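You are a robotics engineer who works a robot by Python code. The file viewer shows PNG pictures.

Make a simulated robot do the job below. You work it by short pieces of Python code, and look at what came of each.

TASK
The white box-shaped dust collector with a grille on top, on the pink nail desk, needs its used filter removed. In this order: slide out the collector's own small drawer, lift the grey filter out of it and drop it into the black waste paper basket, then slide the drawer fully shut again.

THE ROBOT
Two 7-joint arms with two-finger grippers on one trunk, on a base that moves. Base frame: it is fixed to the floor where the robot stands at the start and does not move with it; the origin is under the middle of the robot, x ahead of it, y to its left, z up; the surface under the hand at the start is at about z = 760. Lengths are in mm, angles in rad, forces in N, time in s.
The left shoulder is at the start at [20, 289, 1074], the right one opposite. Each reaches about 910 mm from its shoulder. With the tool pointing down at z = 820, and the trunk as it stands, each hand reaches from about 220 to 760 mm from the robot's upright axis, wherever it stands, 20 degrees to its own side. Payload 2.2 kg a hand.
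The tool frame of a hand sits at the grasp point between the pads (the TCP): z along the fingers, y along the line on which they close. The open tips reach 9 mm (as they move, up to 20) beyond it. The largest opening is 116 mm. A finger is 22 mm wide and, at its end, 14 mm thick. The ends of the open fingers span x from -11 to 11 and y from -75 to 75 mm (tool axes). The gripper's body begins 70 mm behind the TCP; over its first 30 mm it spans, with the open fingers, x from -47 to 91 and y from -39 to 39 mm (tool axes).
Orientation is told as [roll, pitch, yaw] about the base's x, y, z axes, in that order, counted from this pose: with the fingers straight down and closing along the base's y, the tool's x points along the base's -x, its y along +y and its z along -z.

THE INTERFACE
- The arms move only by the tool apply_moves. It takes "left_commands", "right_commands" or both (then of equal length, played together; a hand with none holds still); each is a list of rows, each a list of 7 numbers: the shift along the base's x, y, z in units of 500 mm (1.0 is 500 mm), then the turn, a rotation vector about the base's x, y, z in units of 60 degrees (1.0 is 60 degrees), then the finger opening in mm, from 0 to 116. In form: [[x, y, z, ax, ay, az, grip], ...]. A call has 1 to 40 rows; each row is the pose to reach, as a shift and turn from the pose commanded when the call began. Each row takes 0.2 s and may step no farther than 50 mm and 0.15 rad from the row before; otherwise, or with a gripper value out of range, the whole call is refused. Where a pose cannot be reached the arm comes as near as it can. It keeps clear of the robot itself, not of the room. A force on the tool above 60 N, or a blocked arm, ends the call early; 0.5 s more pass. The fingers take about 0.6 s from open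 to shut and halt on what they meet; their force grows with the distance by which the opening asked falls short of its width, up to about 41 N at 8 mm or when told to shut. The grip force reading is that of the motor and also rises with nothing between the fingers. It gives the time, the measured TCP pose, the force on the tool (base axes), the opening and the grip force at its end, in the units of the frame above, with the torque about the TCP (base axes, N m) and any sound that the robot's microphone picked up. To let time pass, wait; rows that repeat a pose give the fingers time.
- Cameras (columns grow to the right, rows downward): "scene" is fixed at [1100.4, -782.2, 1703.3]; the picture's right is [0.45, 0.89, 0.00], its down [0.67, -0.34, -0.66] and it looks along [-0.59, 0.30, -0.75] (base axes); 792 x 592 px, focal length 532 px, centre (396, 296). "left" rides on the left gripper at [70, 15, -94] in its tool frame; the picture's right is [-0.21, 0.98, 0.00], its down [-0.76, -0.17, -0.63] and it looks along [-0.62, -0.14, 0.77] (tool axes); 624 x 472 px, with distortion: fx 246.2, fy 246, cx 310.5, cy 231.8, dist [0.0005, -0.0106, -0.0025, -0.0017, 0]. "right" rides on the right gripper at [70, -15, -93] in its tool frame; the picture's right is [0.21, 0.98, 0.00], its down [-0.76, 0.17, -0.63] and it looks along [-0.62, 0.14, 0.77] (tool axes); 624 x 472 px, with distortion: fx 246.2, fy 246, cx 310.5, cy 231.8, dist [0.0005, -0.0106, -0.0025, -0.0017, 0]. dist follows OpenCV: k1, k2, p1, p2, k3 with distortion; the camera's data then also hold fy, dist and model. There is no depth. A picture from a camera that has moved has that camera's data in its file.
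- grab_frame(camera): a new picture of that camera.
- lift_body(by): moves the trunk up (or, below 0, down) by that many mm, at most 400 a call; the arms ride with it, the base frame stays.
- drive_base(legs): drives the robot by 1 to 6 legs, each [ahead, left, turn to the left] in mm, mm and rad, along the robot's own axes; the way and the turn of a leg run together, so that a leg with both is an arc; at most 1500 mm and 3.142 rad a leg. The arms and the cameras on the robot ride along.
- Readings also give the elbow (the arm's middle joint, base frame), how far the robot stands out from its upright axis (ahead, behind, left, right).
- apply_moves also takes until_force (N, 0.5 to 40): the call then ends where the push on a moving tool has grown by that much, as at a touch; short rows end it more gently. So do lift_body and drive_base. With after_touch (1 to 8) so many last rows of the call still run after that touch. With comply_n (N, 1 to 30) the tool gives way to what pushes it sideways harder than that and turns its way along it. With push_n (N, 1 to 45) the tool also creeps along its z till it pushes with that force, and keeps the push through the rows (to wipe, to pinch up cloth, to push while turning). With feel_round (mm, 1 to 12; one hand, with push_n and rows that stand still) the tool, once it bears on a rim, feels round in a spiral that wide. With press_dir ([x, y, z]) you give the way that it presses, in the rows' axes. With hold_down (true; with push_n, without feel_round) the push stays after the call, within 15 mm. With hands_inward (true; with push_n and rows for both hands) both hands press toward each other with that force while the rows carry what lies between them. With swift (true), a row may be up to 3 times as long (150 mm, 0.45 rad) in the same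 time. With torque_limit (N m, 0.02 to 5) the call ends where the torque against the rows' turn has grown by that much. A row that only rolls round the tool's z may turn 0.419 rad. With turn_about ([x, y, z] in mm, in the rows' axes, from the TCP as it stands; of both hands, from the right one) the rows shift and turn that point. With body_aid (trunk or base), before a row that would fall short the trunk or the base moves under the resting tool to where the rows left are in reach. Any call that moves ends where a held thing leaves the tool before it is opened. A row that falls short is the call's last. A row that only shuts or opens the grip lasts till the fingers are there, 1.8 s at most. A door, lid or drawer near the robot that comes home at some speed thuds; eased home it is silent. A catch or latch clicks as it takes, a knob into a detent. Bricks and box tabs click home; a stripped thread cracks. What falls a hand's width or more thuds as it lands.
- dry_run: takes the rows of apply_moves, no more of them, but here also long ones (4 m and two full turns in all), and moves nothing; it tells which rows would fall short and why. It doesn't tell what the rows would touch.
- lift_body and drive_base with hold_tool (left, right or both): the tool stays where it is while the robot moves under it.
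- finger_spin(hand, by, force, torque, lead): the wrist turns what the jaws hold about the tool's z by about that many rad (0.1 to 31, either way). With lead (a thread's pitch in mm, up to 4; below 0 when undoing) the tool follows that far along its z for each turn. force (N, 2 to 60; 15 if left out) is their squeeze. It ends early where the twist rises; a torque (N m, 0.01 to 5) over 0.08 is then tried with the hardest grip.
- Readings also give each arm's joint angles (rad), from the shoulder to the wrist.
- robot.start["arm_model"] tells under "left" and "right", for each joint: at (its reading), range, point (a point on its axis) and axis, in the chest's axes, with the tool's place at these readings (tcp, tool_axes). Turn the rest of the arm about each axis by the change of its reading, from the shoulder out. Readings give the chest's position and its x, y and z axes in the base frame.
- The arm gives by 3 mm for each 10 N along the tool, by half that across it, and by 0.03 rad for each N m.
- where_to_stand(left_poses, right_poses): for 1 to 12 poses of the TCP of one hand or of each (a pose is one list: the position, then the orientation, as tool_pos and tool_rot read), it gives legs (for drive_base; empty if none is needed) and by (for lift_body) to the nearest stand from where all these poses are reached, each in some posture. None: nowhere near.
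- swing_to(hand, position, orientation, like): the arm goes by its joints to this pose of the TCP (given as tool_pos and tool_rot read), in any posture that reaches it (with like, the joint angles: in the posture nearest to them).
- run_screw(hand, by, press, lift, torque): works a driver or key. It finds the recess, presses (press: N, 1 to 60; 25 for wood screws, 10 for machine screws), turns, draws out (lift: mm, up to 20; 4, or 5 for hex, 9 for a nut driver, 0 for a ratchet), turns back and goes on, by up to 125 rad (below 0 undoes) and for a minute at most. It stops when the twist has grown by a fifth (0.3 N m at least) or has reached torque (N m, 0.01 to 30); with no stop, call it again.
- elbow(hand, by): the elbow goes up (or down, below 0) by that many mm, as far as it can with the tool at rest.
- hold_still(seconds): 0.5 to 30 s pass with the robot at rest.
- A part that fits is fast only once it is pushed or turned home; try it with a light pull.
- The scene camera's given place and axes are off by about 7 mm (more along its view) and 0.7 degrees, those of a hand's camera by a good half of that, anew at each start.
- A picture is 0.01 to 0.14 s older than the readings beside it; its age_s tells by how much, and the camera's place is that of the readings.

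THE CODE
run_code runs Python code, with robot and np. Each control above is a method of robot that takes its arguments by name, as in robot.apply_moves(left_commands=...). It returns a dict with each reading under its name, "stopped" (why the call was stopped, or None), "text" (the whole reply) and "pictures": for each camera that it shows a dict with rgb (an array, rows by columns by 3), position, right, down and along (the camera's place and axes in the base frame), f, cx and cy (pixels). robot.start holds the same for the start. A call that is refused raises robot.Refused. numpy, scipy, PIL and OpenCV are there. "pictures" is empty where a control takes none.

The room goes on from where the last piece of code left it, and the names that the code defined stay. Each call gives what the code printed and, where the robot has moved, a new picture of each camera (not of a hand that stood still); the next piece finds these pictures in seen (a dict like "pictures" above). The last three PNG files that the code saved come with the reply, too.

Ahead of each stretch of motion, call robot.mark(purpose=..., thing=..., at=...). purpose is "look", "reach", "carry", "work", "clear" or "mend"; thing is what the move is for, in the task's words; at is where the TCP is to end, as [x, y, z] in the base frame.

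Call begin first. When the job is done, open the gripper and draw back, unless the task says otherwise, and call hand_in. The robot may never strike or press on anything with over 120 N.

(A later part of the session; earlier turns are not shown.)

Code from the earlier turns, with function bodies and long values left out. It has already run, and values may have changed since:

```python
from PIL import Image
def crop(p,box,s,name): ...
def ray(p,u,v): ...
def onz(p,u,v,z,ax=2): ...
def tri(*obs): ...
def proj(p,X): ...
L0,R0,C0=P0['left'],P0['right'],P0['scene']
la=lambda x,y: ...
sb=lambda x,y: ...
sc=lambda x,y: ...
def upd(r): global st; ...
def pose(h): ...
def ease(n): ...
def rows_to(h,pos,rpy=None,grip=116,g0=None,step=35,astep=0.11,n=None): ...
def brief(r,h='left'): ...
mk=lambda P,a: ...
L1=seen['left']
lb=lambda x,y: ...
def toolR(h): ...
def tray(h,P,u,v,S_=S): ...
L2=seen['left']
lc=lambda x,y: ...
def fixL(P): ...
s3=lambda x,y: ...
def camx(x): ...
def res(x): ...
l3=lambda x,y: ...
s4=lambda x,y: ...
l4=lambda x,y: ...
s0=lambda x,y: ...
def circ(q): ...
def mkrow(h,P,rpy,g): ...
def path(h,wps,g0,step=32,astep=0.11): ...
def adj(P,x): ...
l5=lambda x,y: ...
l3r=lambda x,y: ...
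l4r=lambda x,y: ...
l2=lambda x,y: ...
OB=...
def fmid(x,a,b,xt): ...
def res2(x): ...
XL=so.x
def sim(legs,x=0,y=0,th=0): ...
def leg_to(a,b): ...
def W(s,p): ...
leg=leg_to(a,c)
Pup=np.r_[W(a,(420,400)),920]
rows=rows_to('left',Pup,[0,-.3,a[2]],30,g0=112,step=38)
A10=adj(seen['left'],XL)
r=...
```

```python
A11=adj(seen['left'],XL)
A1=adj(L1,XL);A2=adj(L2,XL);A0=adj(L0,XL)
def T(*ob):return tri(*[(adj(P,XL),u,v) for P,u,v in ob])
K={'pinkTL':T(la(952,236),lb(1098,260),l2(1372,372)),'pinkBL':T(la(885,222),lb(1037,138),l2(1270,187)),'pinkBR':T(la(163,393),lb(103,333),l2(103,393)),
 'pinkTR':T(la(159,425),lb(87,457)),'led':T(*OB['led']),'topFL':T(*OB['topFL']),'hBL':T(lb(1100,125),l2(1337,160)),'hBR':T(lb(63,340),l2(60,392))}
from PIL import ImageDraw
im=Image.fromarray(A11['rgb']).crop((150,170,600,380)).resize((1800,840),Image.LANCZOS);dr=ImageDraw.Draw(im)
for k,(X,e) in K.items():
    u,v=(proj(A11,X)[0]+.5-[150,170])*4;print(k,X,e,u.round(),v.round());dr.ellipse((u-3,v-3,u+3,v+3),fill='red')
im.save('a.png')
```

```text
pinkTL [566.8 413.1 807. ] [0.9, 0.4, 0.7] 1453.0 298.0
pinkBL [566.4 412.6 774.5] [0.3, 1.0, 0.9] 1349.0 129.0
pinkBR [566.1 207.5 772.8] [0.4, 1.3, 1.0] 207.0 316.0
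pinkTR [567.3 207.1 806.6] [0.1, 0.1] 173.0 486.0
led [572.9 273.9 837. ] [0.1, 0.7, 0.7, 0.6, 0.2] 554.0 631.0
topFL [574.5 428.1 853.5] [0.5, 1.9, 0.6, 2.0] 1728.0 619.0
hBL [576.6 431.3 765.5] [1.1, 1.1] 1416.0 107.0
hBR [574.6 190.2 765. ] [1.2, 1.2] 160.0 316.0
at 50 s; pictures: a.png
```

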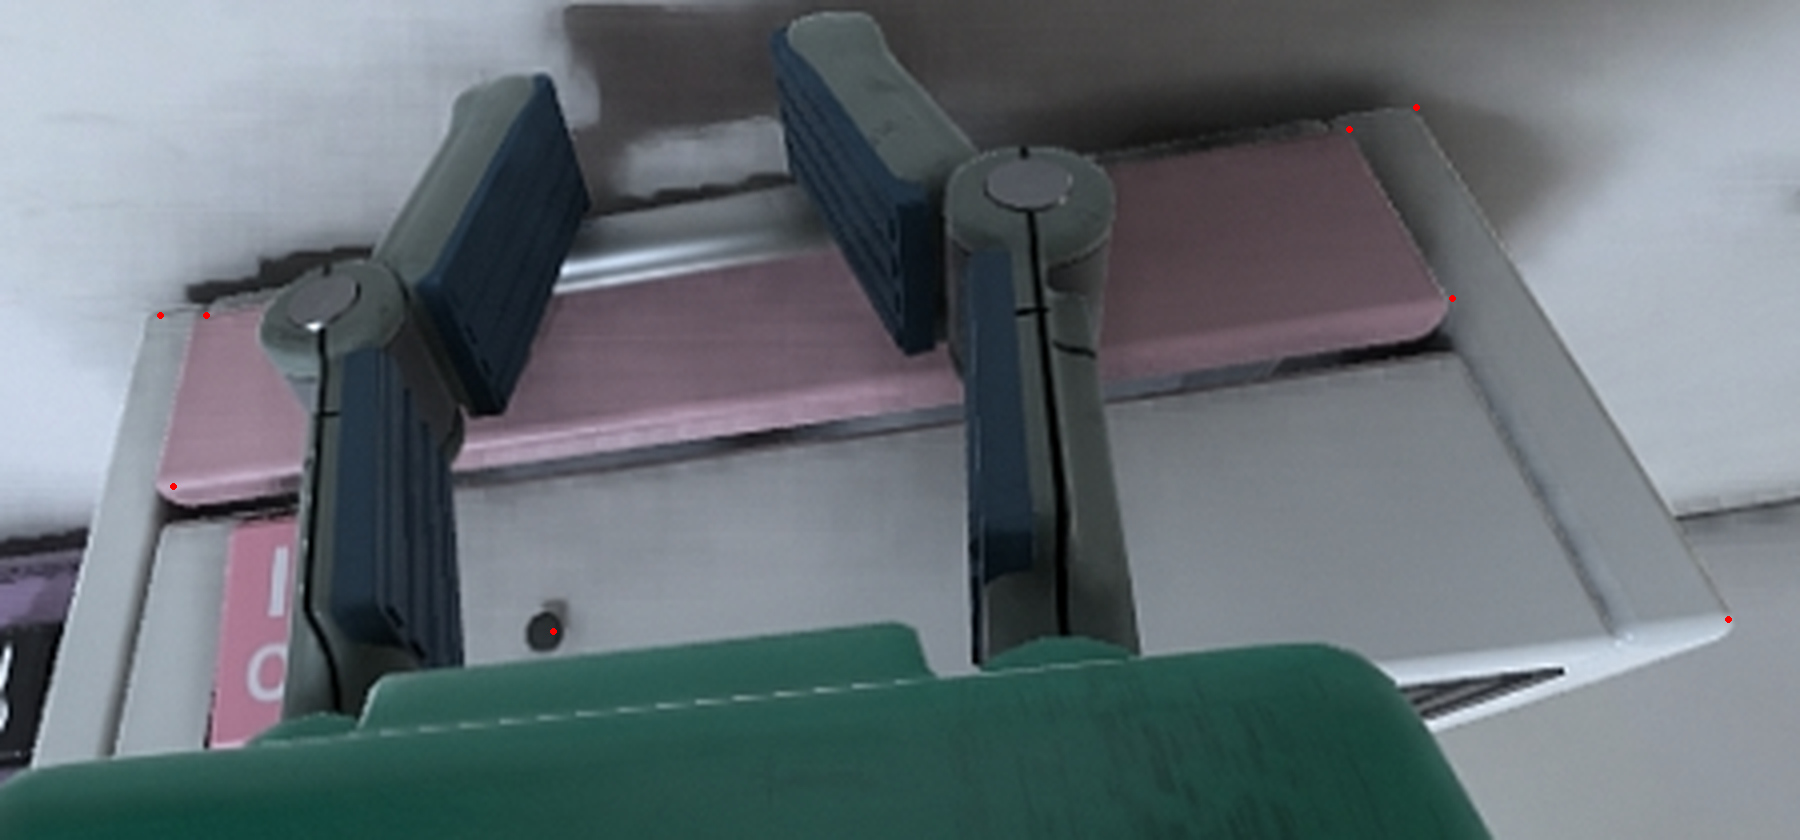

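```python
robot.mark(purpose="clear",thing="the dust collector's drawer",at=[450,300,930])
r=upd(robot.apply_moves(left_commands=path('left',[([497,307,822],[0,-.28,0],30),([450,300,930],[0,-.1,0],116)],30,step=25)));brief(r)
```

```text
t 52.0 stopped None
  left tool_pos [447.5, 300.7, 930.0]
  left tool_rot [-0.001, -0.105, -0.005]
  left contact_force [0.0, -0.1, -0.3]
  left moment [-0.06, 0.04, -0.02]
  left width 114.4
  left grasp_force 0.0
  left joint angles [2.553, 0.524, -0.136, 1.553, -0.403, -0.827, -0.197]
  left elbow [141.2, 238.0, 1315.7]
at 52 s; pictures: scene, left
```

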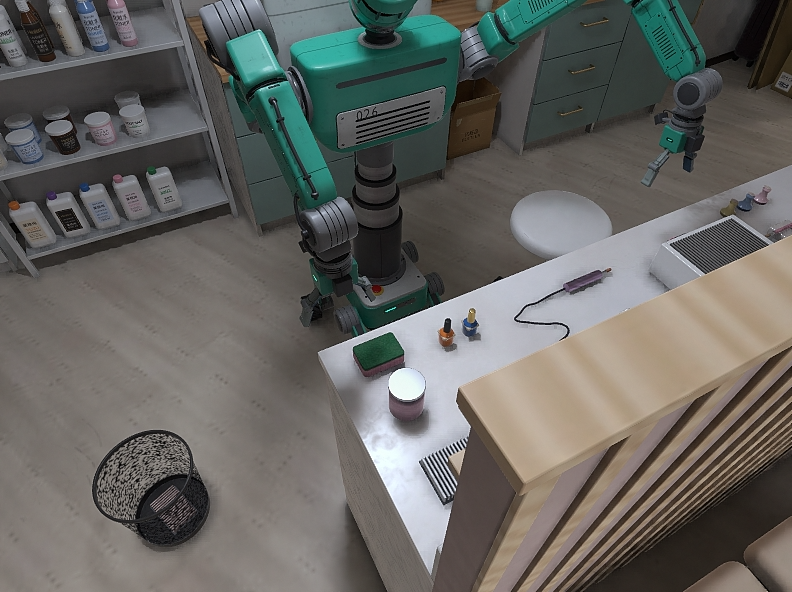

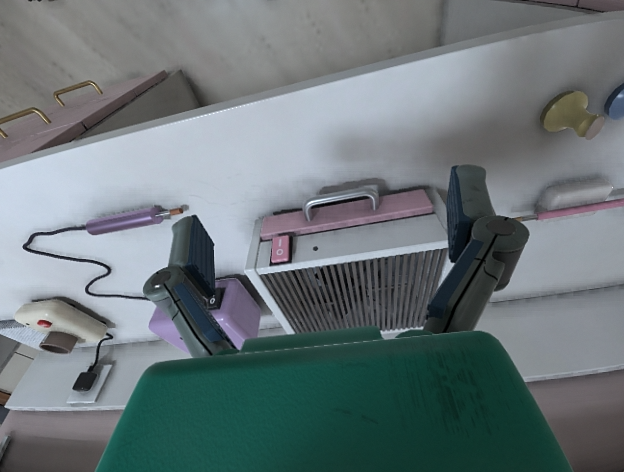

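```python
A12=adj(seen['left'],XL)
K['O']=T(*OB['O']);K['I']=T(*OB['I'])
im=Image.fromarray(A12['rgb']).crop((235,165,465,290)).resize((1610,875),Image.LANCZOS);dr=ImageDraw.Draw(im)
for k,(X,e) in K.items():
    u,v=(proj(A12,X)[0]+.5-[235,165])*7;dr.ellipse((u-3,v-3,u+3,v+3),fill='red')
im.save('a.png')
```

```text
at 52 s; pictures: a.png
```

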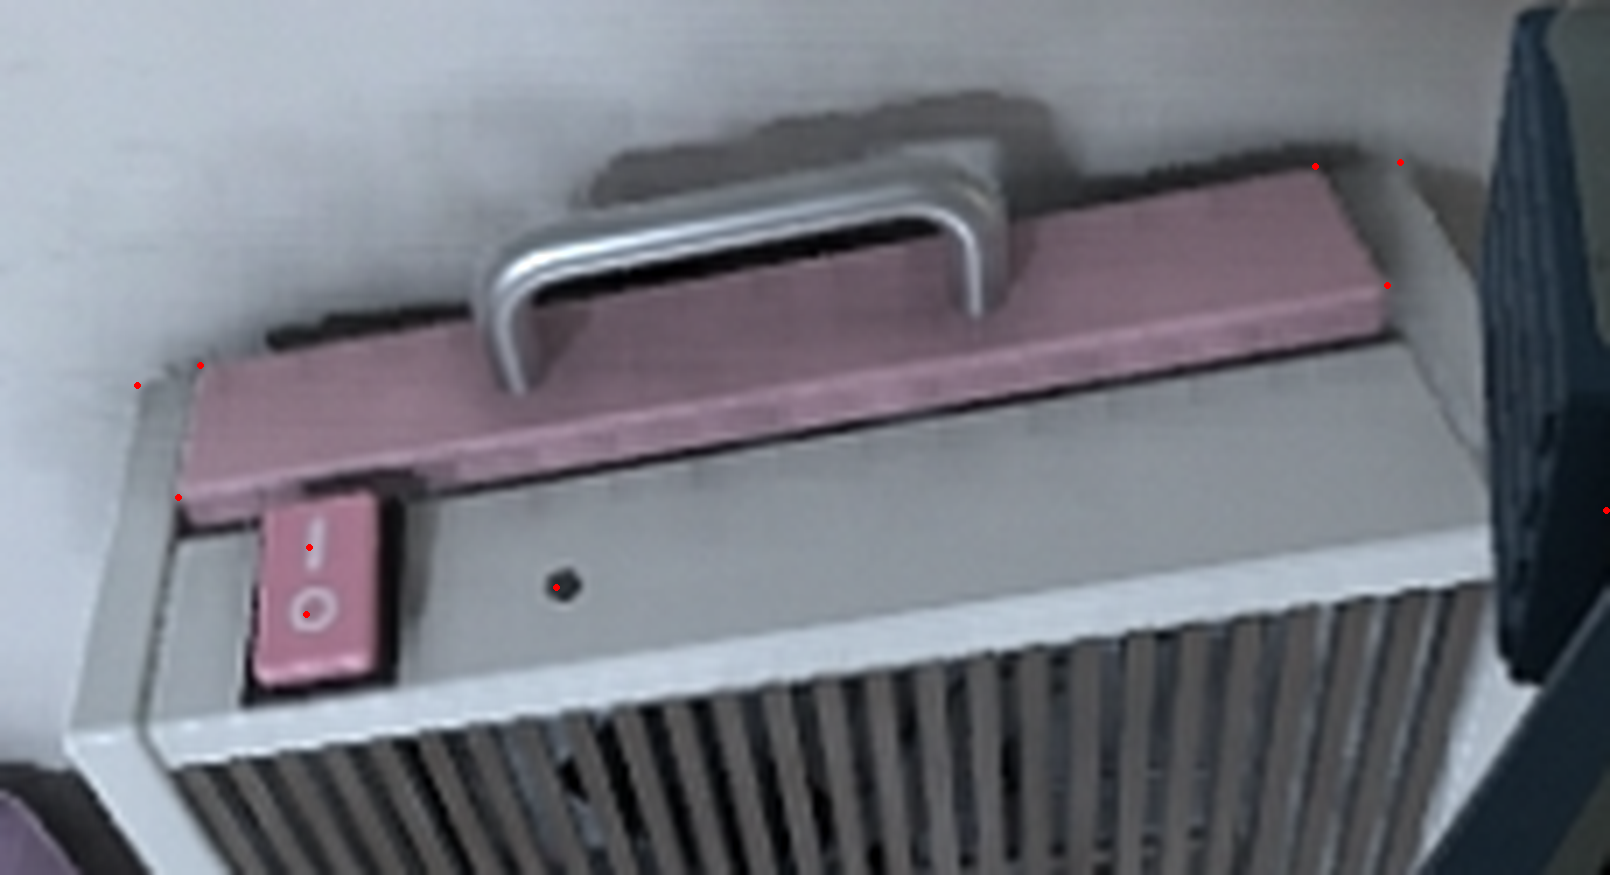

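Request:
hand_in()

```text
Handed in.
```

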